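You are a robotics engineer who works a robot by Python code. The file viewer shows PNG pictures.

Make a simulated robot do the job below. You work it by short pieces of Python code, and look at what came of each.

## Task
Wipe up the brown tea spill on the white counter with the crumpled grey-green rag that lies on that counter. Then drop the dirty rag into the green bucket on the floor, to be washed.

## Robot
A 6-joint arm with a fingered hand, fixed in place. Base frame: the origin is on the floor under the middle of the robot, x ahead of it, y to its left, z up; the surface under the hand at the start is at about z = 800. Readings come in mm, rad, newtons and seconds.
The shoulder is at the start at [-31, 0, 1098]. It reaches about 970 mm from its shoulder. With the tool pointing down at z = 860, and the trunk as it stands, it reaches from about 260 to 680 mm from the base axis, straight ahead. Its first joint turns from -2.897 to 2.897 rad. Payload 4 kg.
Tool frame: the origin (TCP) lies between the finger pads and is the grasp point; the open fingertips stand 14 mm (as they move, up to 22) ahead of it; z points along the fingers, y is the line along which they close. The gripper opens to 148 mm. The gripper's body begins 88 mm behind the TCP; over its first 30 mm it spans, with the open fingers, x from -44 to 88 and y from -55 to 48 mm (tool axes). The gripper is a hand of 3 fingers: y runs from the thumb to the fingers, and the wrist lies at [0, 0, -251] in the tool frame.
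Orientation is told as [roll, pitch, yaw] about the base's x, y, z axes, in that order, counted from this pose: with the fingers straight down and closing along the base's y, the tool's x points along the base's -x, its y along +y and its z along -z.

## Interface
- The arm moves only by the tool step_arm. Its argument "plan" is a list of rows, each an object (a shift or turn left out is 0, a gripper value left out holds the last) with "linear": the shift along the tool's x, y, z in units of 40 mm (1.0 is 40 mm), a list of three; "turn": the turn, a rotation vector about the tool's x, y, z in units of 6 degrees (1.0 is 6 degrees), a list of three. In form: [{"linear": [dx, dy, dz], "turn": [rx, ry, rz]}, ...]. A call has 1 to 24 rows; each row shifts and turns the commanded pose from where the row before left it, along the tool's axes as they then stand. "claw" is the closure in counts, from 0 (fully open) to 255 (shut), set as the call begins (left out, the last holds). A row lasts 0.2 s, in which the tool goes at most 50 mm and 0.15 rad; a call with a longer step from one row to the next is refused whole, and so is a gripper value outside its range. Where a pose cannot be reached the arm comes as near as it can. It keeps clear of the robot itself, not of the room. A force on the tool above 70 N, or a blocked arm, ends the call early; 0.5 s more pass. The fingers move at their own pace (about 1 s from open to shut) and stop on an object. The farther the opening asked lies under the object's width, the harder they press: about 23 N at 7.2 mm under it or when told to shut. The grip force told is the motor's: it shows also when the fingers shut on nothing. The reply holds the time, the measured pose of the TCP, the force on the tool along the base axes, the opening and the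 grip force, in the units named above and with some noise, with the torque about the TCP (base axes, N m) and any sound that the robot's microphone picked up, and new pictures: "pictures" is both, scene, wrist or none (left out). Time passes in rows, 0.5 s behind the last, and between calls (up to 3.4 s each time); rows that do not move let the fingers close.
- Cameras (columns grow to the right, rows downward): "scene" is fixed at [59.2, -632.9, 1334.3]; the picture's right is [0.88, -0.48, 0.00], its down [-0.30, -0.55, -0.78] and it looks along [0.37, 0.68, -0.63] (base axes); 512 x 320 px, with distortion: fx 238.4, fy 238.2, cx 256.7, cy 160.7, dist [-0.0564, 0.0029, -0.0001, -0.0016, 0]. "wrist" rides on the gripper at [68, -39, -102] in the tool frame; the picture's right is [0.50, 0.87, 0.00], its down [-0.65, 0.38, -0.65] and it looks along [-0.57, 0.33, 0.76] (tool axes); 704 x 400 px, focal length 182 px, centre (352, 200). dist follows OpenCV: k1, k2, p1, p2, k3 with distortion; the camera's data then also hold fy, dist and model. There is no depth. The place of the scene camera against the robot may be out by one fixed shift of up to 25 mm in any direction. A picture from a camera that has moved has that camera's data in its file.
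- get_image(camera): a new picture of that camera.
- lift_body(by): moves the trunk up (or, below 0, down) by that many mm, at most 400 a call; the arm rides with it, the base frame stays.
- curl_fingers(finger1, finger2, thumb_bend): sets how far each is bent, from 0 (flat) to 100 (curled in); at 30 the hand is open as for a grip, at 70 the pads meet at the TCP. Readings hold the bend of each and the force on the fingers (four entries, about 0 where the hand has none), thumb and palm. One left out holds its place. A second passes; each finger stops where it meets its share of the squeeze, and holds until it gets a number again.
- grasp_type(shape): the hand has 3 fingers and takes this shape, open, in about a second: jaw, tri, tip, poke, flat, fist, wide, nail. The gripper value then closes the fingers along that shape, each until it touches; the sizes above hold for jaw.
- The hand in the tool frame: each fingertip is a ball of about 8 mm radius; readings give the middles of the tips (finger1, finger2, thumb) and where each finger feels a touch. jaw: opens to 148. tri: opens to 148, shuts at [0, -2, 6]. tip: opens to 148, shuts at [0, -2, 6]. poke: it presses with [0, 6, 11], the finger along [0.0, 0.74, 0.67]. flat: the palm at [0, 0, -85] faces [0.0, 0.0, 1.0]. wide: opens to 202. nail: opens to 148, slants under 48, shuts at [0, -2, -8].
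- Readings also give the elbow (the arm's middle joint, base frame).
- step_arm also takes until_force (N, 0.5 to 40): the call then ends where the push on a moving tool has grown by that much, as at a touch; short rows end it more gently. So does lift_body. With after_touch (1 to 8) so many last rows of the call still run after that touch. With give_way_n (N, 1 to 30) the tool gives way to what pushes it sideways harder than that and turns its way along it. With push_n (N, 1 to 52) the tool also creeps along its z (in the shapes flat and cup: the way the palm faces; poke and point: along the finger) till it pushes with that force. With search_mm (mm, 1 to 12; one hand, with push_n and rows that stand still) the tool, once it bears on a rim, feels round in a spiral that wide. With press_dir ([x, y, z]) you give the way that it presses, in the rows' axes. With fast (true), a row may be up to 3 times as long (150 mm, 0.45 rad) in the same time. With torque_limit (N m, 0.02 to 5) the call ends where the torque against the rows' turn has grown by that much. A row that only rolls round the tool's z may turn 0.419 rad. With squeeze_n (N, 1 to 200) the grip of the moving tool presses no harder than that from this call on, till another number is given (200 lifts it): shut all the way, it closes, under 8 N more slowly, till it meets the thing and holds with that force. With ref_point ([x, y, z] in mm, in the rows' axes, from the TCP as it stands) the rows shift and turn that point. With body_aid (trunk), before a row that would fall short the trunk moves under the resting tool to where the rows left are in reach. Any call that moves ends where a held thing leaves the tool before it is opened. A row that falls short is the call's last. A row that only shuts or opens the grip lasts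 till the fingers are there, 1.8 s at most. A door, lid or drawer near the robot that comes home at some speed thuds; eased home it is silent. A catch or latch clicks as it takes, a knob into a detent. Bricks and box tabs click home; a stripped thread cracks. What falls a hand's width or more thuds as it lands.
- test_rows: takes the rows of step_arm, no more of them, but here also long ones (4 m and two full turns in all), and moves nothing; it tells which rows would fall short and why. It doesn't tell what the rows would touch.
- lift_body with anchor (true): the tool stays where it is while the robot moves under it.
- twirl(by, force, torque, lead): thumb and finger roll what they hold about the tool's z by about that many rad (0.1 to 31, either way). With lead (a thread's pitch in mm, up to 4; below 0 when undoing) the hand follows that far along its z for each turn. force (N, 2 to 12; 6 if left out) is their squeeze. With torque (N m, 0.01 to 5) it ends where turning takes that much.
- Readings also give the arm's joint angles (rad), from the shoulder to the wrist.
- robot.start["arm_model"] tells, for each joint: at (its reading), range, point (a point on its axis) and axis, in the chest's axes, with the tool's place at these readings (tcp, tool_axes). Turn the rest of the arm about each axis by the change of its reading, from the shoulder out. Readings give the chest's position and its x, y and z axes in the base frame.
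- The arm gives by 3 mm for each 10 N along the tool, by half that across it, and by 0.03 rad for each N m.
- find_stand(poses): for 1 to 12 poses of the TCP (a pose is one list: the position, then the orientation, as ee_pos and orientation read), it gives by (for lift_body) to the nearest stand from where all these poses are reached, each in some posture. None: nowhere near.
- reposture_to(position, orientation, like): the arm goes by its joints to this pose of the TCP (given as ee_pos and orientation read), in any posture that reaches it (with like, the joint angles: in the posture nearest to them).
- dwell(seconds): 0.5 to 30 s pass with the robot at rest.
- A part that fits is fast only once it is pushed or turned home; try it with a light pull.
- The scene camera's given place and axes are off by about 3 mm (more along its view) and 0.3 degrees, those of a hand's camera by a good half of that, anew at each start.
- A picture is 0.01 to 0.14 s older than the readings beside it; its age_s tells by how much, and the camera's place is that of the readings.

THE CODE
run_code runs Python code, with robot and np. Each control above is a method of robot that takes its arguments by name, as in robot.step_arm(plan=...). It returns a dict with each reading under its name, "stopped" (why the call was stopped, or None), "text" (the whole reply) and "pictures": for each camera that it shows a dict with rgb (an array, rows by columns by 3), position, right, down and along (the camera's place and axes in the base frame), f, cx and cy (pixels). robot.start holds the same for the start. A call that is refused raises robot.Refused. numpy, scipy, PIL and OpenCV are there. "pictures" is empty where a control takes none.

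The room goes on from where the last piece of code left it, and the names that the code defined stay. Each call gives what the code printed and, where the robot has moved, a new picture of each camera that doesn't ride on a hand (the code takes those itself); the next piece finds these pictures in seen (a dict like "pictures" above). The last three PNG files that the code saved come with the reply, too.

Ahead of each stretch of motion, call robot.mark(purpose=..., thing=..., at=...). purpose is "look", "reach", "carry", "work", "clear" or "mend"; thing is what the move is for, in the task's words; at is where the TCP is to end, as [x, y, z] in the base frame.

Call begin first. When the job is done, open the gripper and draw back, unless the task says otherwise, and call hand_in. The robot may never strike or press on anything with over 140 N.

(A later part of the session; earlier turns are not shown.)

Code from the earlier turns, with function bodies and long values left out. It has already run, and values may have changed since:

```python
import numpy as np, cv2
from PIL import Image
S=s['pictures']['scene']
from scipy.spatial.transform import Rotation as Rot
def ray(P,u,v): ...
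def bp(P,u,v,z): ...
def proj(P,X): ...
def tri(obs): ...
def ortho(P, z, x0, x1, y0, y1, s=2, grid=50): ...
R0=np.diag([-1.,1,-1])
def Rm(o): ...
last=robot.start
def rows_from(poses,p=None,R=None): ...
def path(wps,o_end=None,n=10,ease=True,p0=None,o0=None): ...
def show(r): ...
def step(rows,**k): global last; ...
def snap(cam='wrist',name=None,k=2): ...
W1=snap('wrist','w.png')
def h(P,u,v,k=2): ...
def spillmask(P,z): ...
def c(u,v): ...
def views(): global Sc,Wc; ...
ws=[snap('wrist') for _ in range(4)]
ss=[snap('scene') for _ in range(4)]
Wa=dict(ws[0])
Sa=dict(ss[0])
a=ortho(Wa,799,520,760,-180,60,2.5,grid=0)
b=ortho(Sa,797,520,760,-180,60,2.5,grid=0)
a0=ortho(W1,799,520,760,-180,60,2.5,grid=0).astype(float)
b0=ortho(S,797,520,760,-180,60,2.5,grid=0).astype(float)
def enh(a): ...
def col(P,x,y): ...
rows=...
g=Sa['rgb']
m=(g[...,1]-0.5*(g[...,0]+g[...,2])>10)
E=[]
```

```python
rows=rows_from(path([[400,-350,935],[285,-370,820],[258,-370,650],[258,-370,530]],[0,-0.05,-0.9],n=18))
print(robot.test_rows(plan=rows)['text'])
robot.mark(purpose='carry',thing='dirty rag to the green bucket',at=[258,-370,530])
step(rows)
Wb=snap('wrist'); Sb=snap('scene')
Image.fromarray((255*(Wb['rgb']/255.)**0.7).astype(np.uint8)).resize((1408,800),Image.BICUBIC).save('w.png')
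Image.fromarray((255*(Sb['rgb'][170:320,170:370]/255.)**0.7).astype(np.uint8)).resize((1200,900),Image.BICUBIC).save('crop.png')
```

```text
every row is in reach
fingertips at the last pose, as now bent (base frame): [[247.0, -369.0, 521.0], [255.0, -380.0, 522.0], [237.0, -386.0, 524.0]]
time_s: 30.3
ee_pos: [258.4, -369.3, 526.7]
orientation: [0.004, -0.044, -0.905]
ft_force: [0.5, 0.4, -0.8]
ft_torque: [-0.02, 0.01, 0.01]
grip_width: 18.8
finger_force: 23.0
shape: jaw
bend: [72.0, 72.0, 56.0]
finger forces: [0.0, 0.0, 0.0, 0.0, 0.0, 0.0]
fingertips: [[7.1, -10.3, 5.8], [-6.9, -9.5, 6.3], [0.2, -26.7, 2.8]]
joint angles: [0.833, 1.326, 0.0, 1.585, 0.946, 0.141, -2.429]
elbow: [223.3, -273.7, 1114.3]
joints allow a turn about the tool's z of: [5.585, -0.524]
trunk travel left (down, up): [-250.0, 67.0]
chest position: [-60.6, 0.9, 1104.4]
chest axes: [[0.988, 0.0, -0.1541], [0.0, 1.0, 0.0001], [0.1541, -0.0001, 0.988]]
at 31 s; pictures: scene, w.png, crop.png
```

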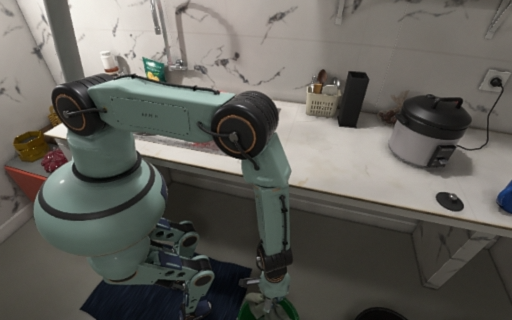

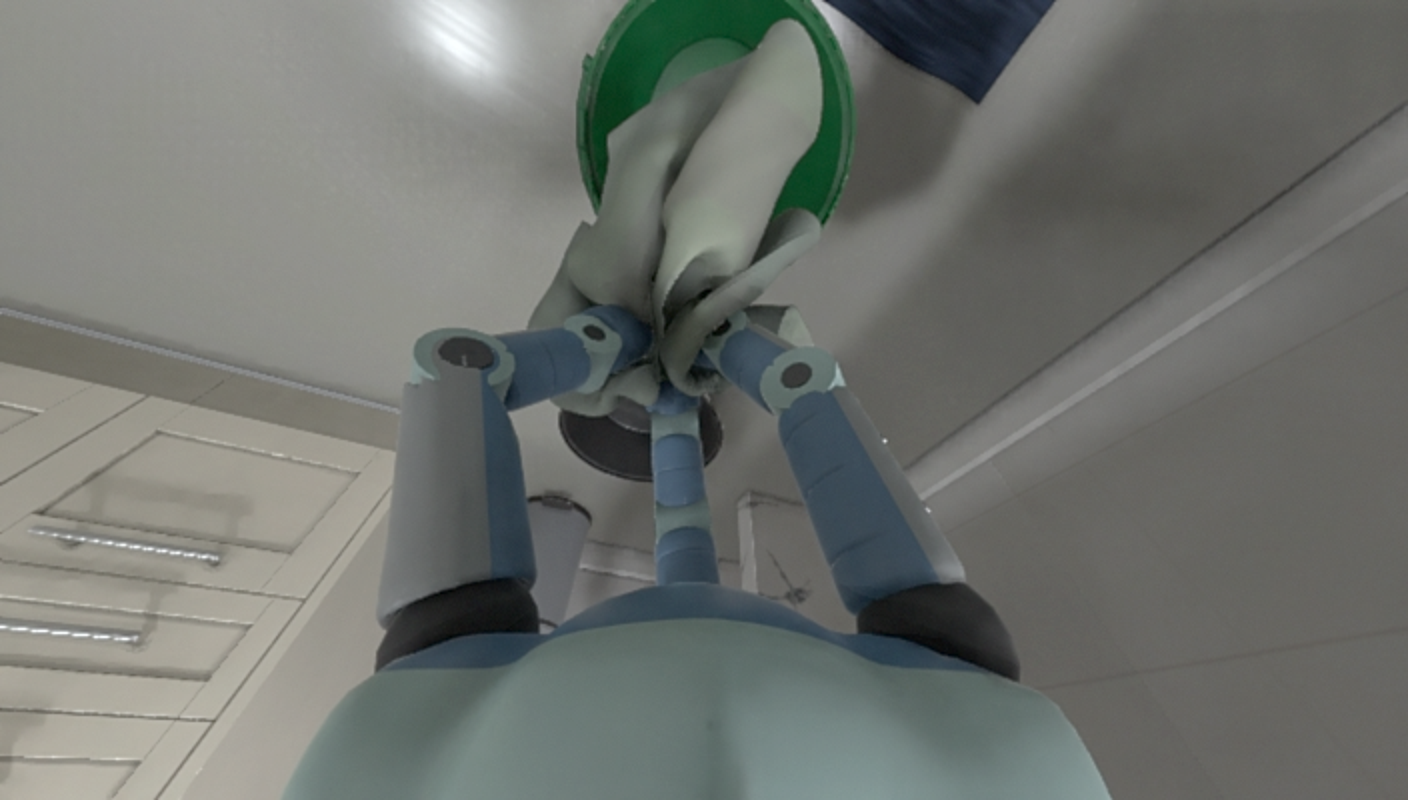

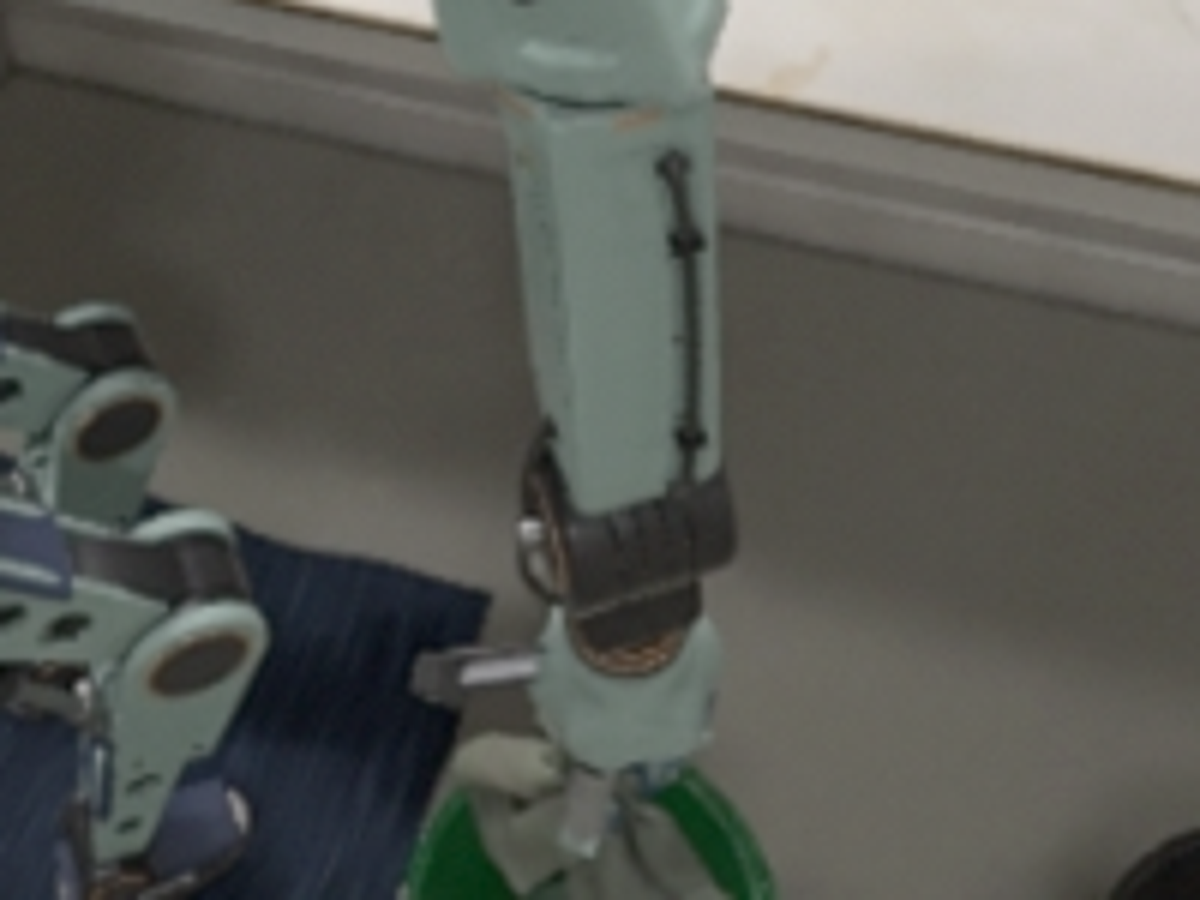

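```python
Ew=[(627,2),(603,35),(588,75),(581,110),(581,150),(589,192),(822,3),(840,45),(852,90),(855,130),(850,175),(835,212)]
for z in (180,200,220,240,260,280,300):
    out=[]
    for P,EE in ((Wb,[((u-.5)/2,(v-.5)/2) for u,v in Ew]),(Sa,E)):
        Q=np.array([bp(P,u,v,z)[:2] for u,v in EE]); A=np.c_[2*Q,np.ones(len(Q))]; c_=np.linalg.lstsq(A,(Q**2).sum(1),rcond=None)[0]
        out+=[c_[:2].round(),np.sqrt(c_[2]+c_[0]**2+c_[1]**2).round()]
    print(z,out)
# kinematics
M=robot.start['arm_model']
def fk(q,r=None):
    r=last if r is None else r
    T=np.eye(3); t=np.zeros(3)
    for i in range(7):
        ax=np.array(M['axis'][i]); 
        if not ax.any(): continue
        Ri=Rot.from_rotvec(ax/np.linalg.norm(ax)*(q[i]-M['at'][i])).as_matrix(); p=np.array(M['point'][i])
        t=t+T@(p-Ri@p); T=T@Ri
    C=np.array(r['chest axes']).T
    return np.array(r['chest position'])+C@(T@np.array(M['tcp'])+t), C@T@np.array(M['tool_axes']).T
from scipy.optimize import least_squares
def ik(p,R,q0):
    idx=[0,1,3,4,5,6]
    def f(x):
        q=np.zeros(7); q[idx]=x; a,b=fk(q); return np.r_[(a-p)/300,Rot.from_matrix(b@R.T).as_rotvec()]
    s=least_squares(f,np.array(q0)[idx]); q=np.zeros(7); q[idx]=s.x; return q,s.cost
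a,b=fk(last['joint angles']); print(a,Rot.from_matrix(b@R0).as_euler('xyz'))
for oe in ([0,-0.05,-0.9],[0,-0.2,-0.9],[0,-0.3,-0.9]):
    q=last['joint angles']; print(oe)
    for p,R in path([[256,-370,380]],oe,n=6):
        q,cst=ik(p,R,q); print(p.round(),q.round(2),round(cst,6))
```

```text
180 [array([ 261., -365.]), np.float64(141.0), array([ 255., -370.]), np.float64(140.0)]
200 [array([ 258., -364.]), np.float64(134.0), array([ 252., -375.]), np.float64(137.0)]
220 [array([ 254., -363.]), np.float64(128.0), array([ 248., -379.]), np.float64(135.0)]
240 [array([ 251., -361.]), np.float64(122.0), array([ 245., -384.]), np.float64(133.0)]
260 [array([ 247., -360.]), np.float64(115.0), array([ 241., -388.]), np.float64(130.0)]
280 [array([ 244., -359.]), np.float64(109.0), array([ 238., -393.]), np.float64(128.0)]
300 [array([ 240., -358.]), np.float64(103.0), array([ 235., -397.]), np.float64(125.0)]
[ 258.8658153  -368.50075344  528.02690932] [ 0.00349957 -0.04286333 -0.90523864]
[0, -0.05, -0.9]
[ 258. -369.  512.] [ 0.83  1.37  0.    1.55  0.97  0.14 -2.45] 0.0
[ 258. -369.  485.] [ 0.83  1.44  0.    1.47  0.96  0.14 -2.44] 0.0
[ 257. -370.  453.] [ 0.82  1.53  0.    1.37  0.9   0.14 -2.38] 0.0
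[ 257. -370.  421.] [ 0.81  1.62  0.    1.26  0.81  0.15 -2.27] 0.0
[ 256. -370.  394.] [ 0.81  1.7   0.    1.16  0.7   0.17 -2.16] 0.0
[ 256. -370.  380.] [ 0.8   1.74  0.    1.09  0.63  0.18 -2.09] 0.0
[0, -0.2, -0.9]
[ 258. -369.  512.] [ 0.83  1.37  0.    1.56  1.13  0.12 -2.61] 0.0
[ 258. -369.  485.] [ 0.82  1.43  0.    1.51  1.52  0.11 -3.  ] 0.0
[ 257. -370.  453.] [ 0.82  1.52  0.    1.44  1.98  0.11 -3.45] 0.0
[ 257. -370.  421.] [ 0.81  1.61  0.    1.36  2.3   0.13 -3.75] 0.0
[ 256. -370.  394.] [ 0.8   1.69  0.    1.27  2.46  0.14 -3.91] 0.0
[ 256. -370.  380.] [ 0.79  1.73  0.    1.23  2.53  0.15 -3.97] 0.0
[0, -0.3, -0.9]
[ 258. -369.  512.] [ 0.83  1.36  0.    1.57  1.26  0.12 -2.74] 0.0
[ 258. -369.  485.] [ 0.82  1.43  0.    1.53  1.97  0.11 -3.44] 0.0
[ 257. -370.  453.] [ 0.81  1.52  0.    1.48  2.51  0.16 -3.97] 0.0
[ 257. -370.  421.] [ 0.8   1.61  0.    1.41  2.75  0.22 -4.2 ] 0.0
[ 256. -370.  394.] [ 0.79  1.69  0.    1.33  2.86  0.27 -4.3 ] 0.0
[ 256. -370.  380.] [ 0.79  1.74  0.    1.29  2.9   0.3  -4.34] 0.0
at 31 s; pictures: none, as the robot has not moved
```

```python
tgt=[277,-353,355]; oe=[0,-0.03,-0.9]
poses=path([tgt],oe,n=7); q=last['joint angles']
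for p,R in poses:
    q,cst=ik(p,R,q); print(p.round(),q.round(2),round(cst,6))
rows=rows_from(poses); t=robot.test_rows(plan=rows)['text']; print(t)
if t.startswith('every row'):
    robot.mark(purpose='carry',thing='dirty rag to the green bucket',at=tgt)
    step(rows)
    Wb=snap('wrist')
    ok=last['stopped'] is None and np.linalg.norm(np.array(last['ee_pos'])-tgt)<15
    if ok:
        robot.mark(purpose='clear',thing='drop the dirty rag into the green bucket',at=tgt)
        step([{}]*4,claw=0)
    Wd=snap('wrist')
    Image.fromarray((255*(np.vstack([Wb['rgb'],Wd['rgb']])/255.)**0.7).astype(np.uint8)).resize((1056,1200),Image.BICUBIC).save('w.png')
```

```text
[ 260. -368.  513.] [ 0.83  1.37  0.    1.55  0.95  0.14 -2.42] 0.0
[ 263. -366.  487.] [ 0.81  1.43  0.    1.47  0.91  0.14 -2.37] 0.0
[ 266. -363.  456.] [ 0.8   1.52  0.    1.38  0.82  0.15 -2.27] 0.0
[ 269. -360.  426.] [ 0.78  1.6   0.    1.27  0.71  0.16 -2.14] 0.0
[ 273. -357.  395.] [ 0.77  1.7   0.    1.14  0.58  0.19 -2.  ] 0.0
[ 276. -354.  369.] [ 0.75  1.78  0.    1.02  0.48  0.22 -1.88] 0.0
[ 277. -353.  355.] [ 0.75  1.83  0.    0.94  0.42  0.25 -1.82] 0.0
every row is in reach
fingertips at the last pose, as now bent (base frame): [[266.0, -353.0, 349.0], [275.0, -364.0, 349.0], [257.0, -369.0, 352.0]]
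time_s: 33.5
ee_pos: [278.4, -352.4, 354.9]
orientation: [0.001, -0.033, -0.901]
ft_force: [-0.4, 0.2, -0.6]
ft_torque: [0.02, -0.03, 0.02]
grip_width: 18.8
finger_force: 22.6
shape: jaw
bend: [72.0, 72.0, 56.0]
finger forces: [0.0, 0.0, 0.0, 0.0, 0.1, 0.0]
fingertips: [[7.0, -8.7, 6.4], [-6.9, -9.5, 6.3], [0.2, -26.7, 2.8]]
joint angles: [0.744, 1.826, 0.0, 0.953, 0.442, 0.237, -1.834]
elbow: [205.0, -239.2, 927.9]
joints allow a turn about the tool's z of: [4.887, -1.222]
trunk travel left (down, up): [-250.0, 67.0]
chest position: [-60.6, 1.0, 1104.4]
chest axes: [[0.9881, 0.0, -0.1541], [0.0, 1.0, 0.0], [0.1541, 0.0, 0.9881]]
time_s: 35.9
ee_pos: [278.3, -352.6, 355.2]
orientation: [0.002, -0.035, -0.903]
ft_force: [-0.3, 0.5, 0.9]
mean force: [0.06, -0.09, 0.09]
ft_torque: [0.0, 0.02, -0.02]
grip_width: 147.3
finger_force: 0.1
shape: jaw
bend: [30.0, 30.0, 30.0]
finger forces: [0.0, 0.1, 0.0, 0.0, 0.1, 0.1]
fingertips: [[70.8, 41.1, 5.6], [-71.3, 41.2, 6.0], [-0.2, -82.3, 6.4]]
joint angles: [0.744, 1.826, 0.0, 0.955, 0.447, 0.234, -1.838]
elbow: [200.4, -240.1, 929.2]
joints allow a turn about the tool's z of: [4.887, -1.222]
trunk travel left (down, up): [-250.0, 67.0]
chest position: [-60.6, 1.0, 1104.4]
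chest axes: [[0.988, 0.0, -0.1542], [0.0, 1.0, 0.0], [0.1542, 0.0, 0.988]]
at 36 s; pictures: scene, w.png
```

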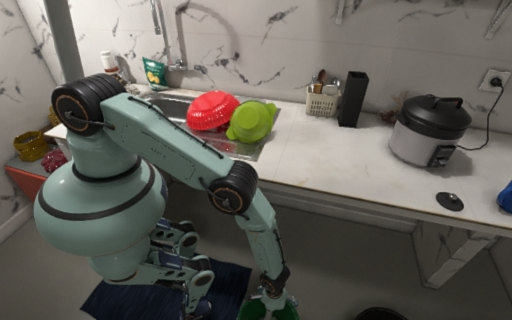

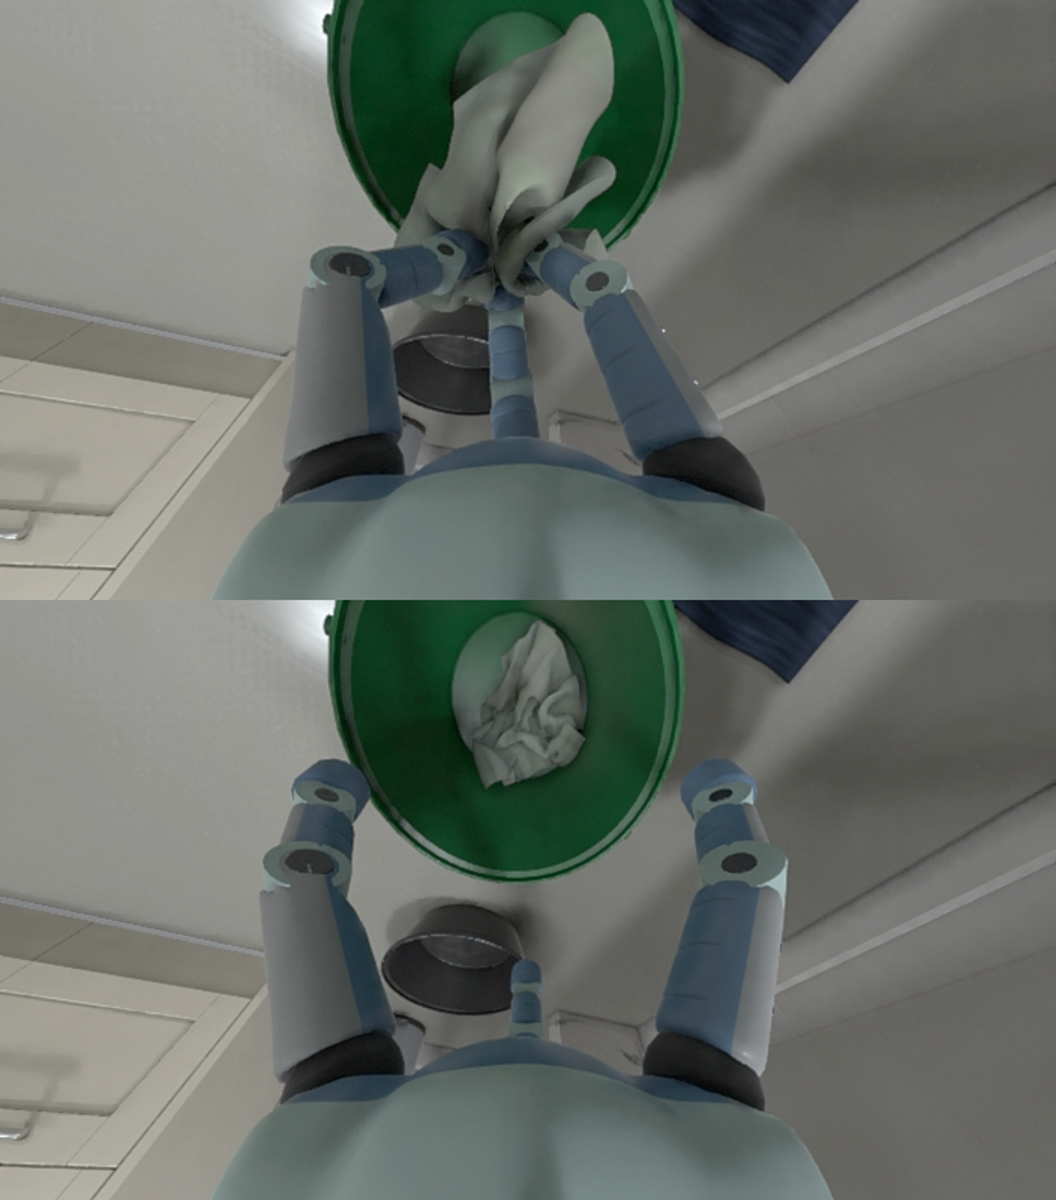

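```python
tgt=[270,-365,600]
rows=rows_from(path([tgt],[0,0,-0.9],n=8)); t=robot.test_rows(plan=rows)['text']; print(t)
if t.startswith('every row'):
    robot.mark(purpose='clear',thing='green bucket',at=tgt)
    step(rows)
We=snap('wrist','w.png'); Se=snap('scene')
Image.fromarray(np.vstack([S['rgb'][50:230,170:512],Se['rgb'][50:230,170:512]])).resize((1197,1260),Image.BICUBIC).save('crop.png')
```

```text
every row is in reach
fingertips at the last pose, as now bent (base frame): [[258.0, -283.0, 594.0], [346.0, -394.0, 594.0], [206.0, -416.0, 594.0]]
time_s: 37.9
ee_pos: [270.7, -363.7, 599.8]
orientation: [0.0, -0.004, -0.897]
ft_force: [1.1, 0.4, -0.3]
ft_torque: [-0.01, 0.0, 0.02]
grip_width: 147.3
finger_force: 0.2
shape: jaw
bend: [30.0, 30.0, 30.0]
finger forces: [0.1, 0.1, 0.0, 0.0, 0.0, 0.0]
fingertips: [[70.8, 41.1, 5.6], [-71.3, 41.2, 6.0], [-0.2, -82.3, 6.4]]
joint angles: [0.824, 1.141, 0.0, 1.702, 0.546, 0.218, -2.026]
elbow: [229.1, -262.7, 1179.1]
joints allow a turn about the tool's z of: [5.061, -1.047]
trunk travel left (down, up): [-250.0, 67.0]
chest position: [-60.7, 1.0, 1104.3]
chest axes: [[0.9881, 0.0, -0.1541], [0.0, 1.0, 0.0], [0.1541, 0.0, 0.9881]]
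at 38 s; pictures: scene, w.png, crop.png
```

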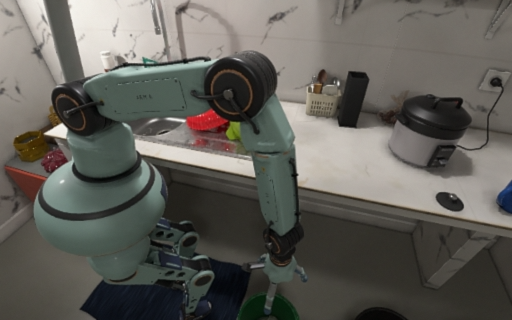

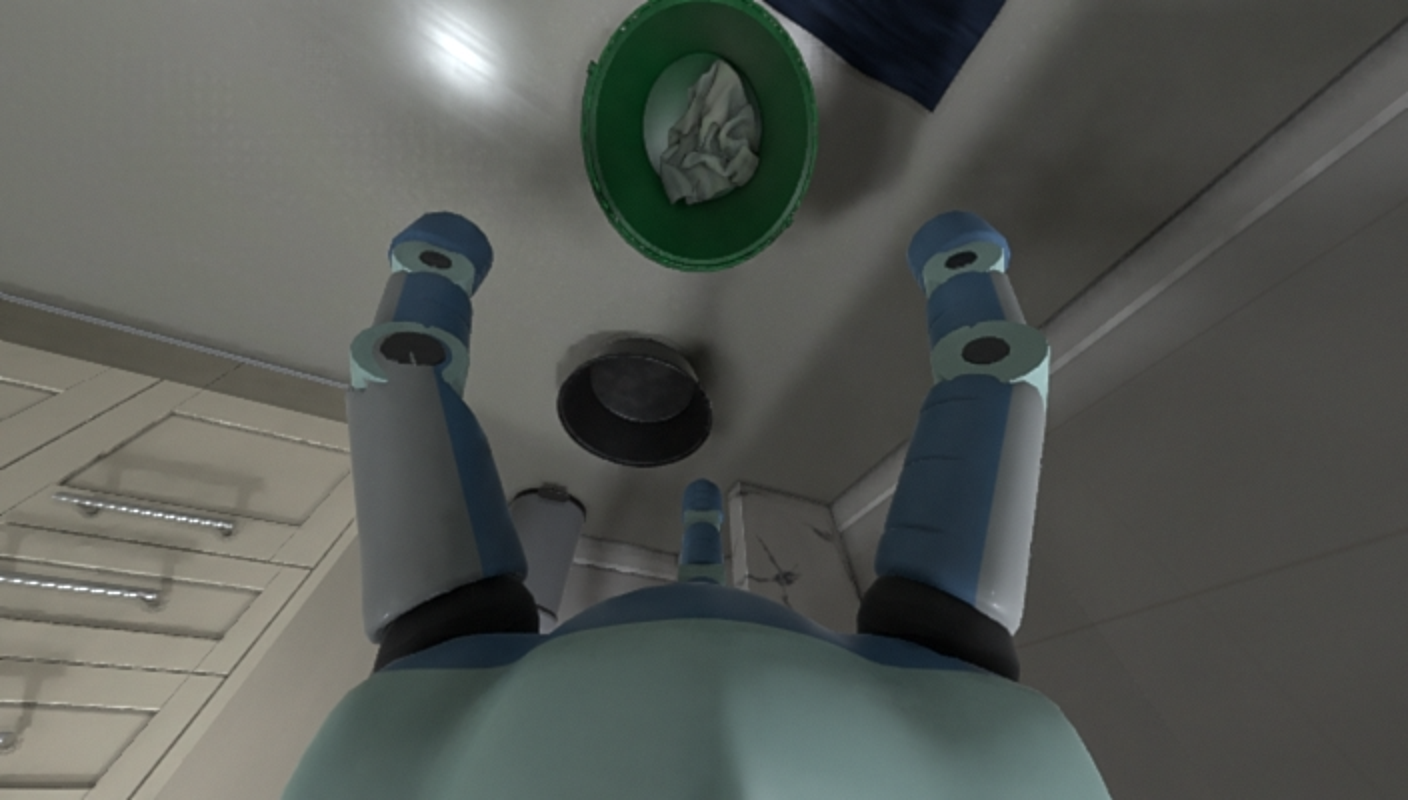

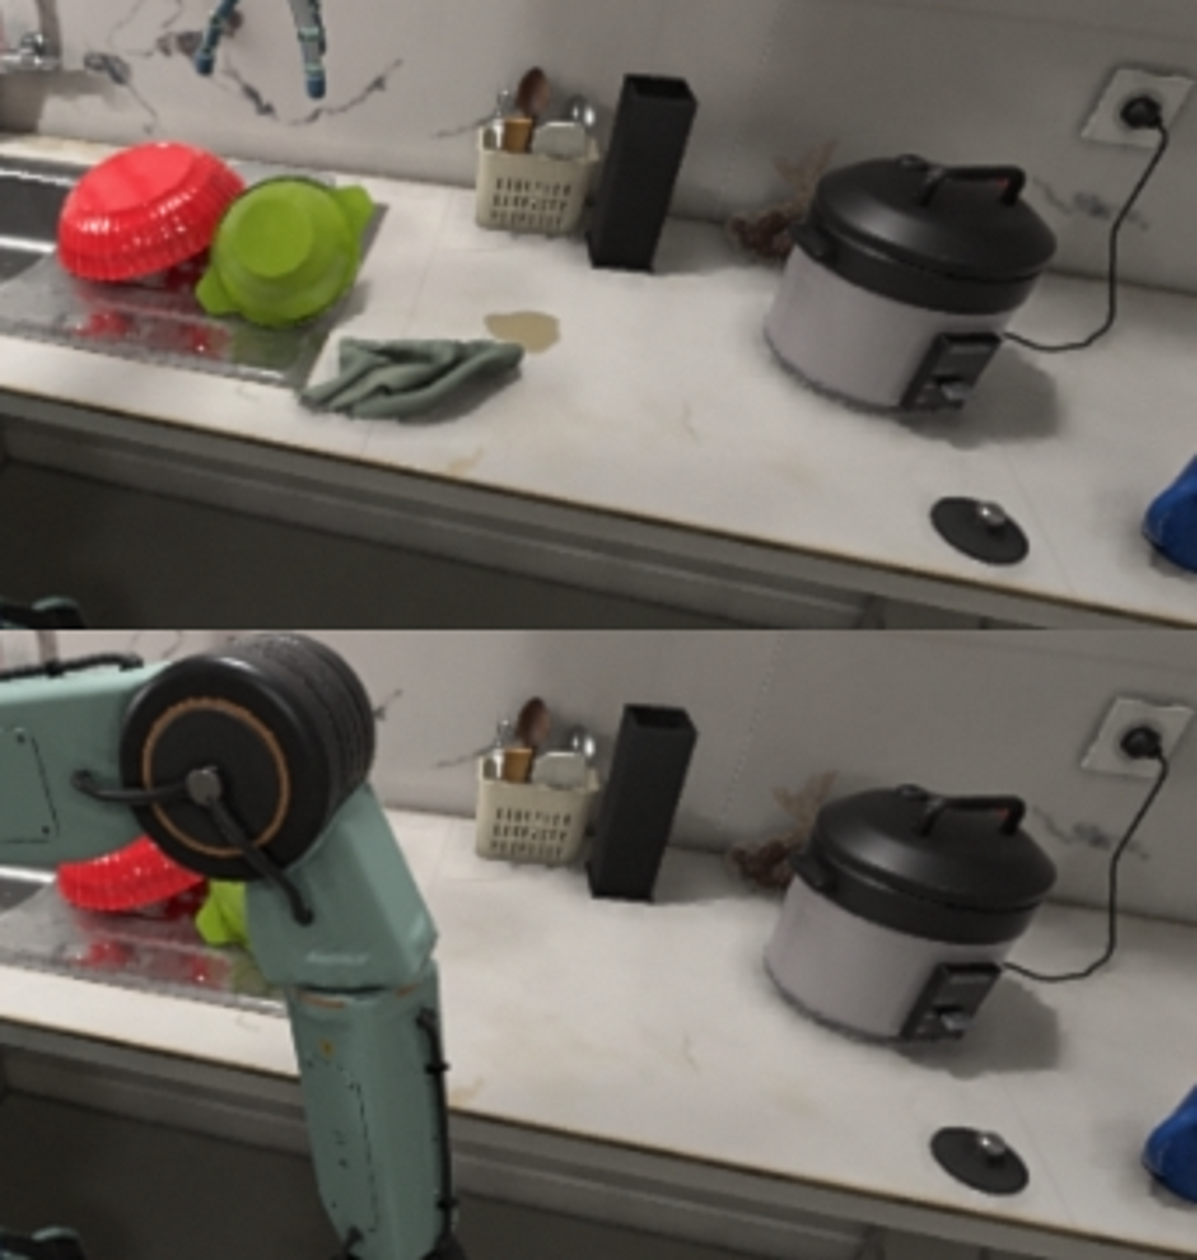

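Request:
hand_in()

```text
Handed in.
```

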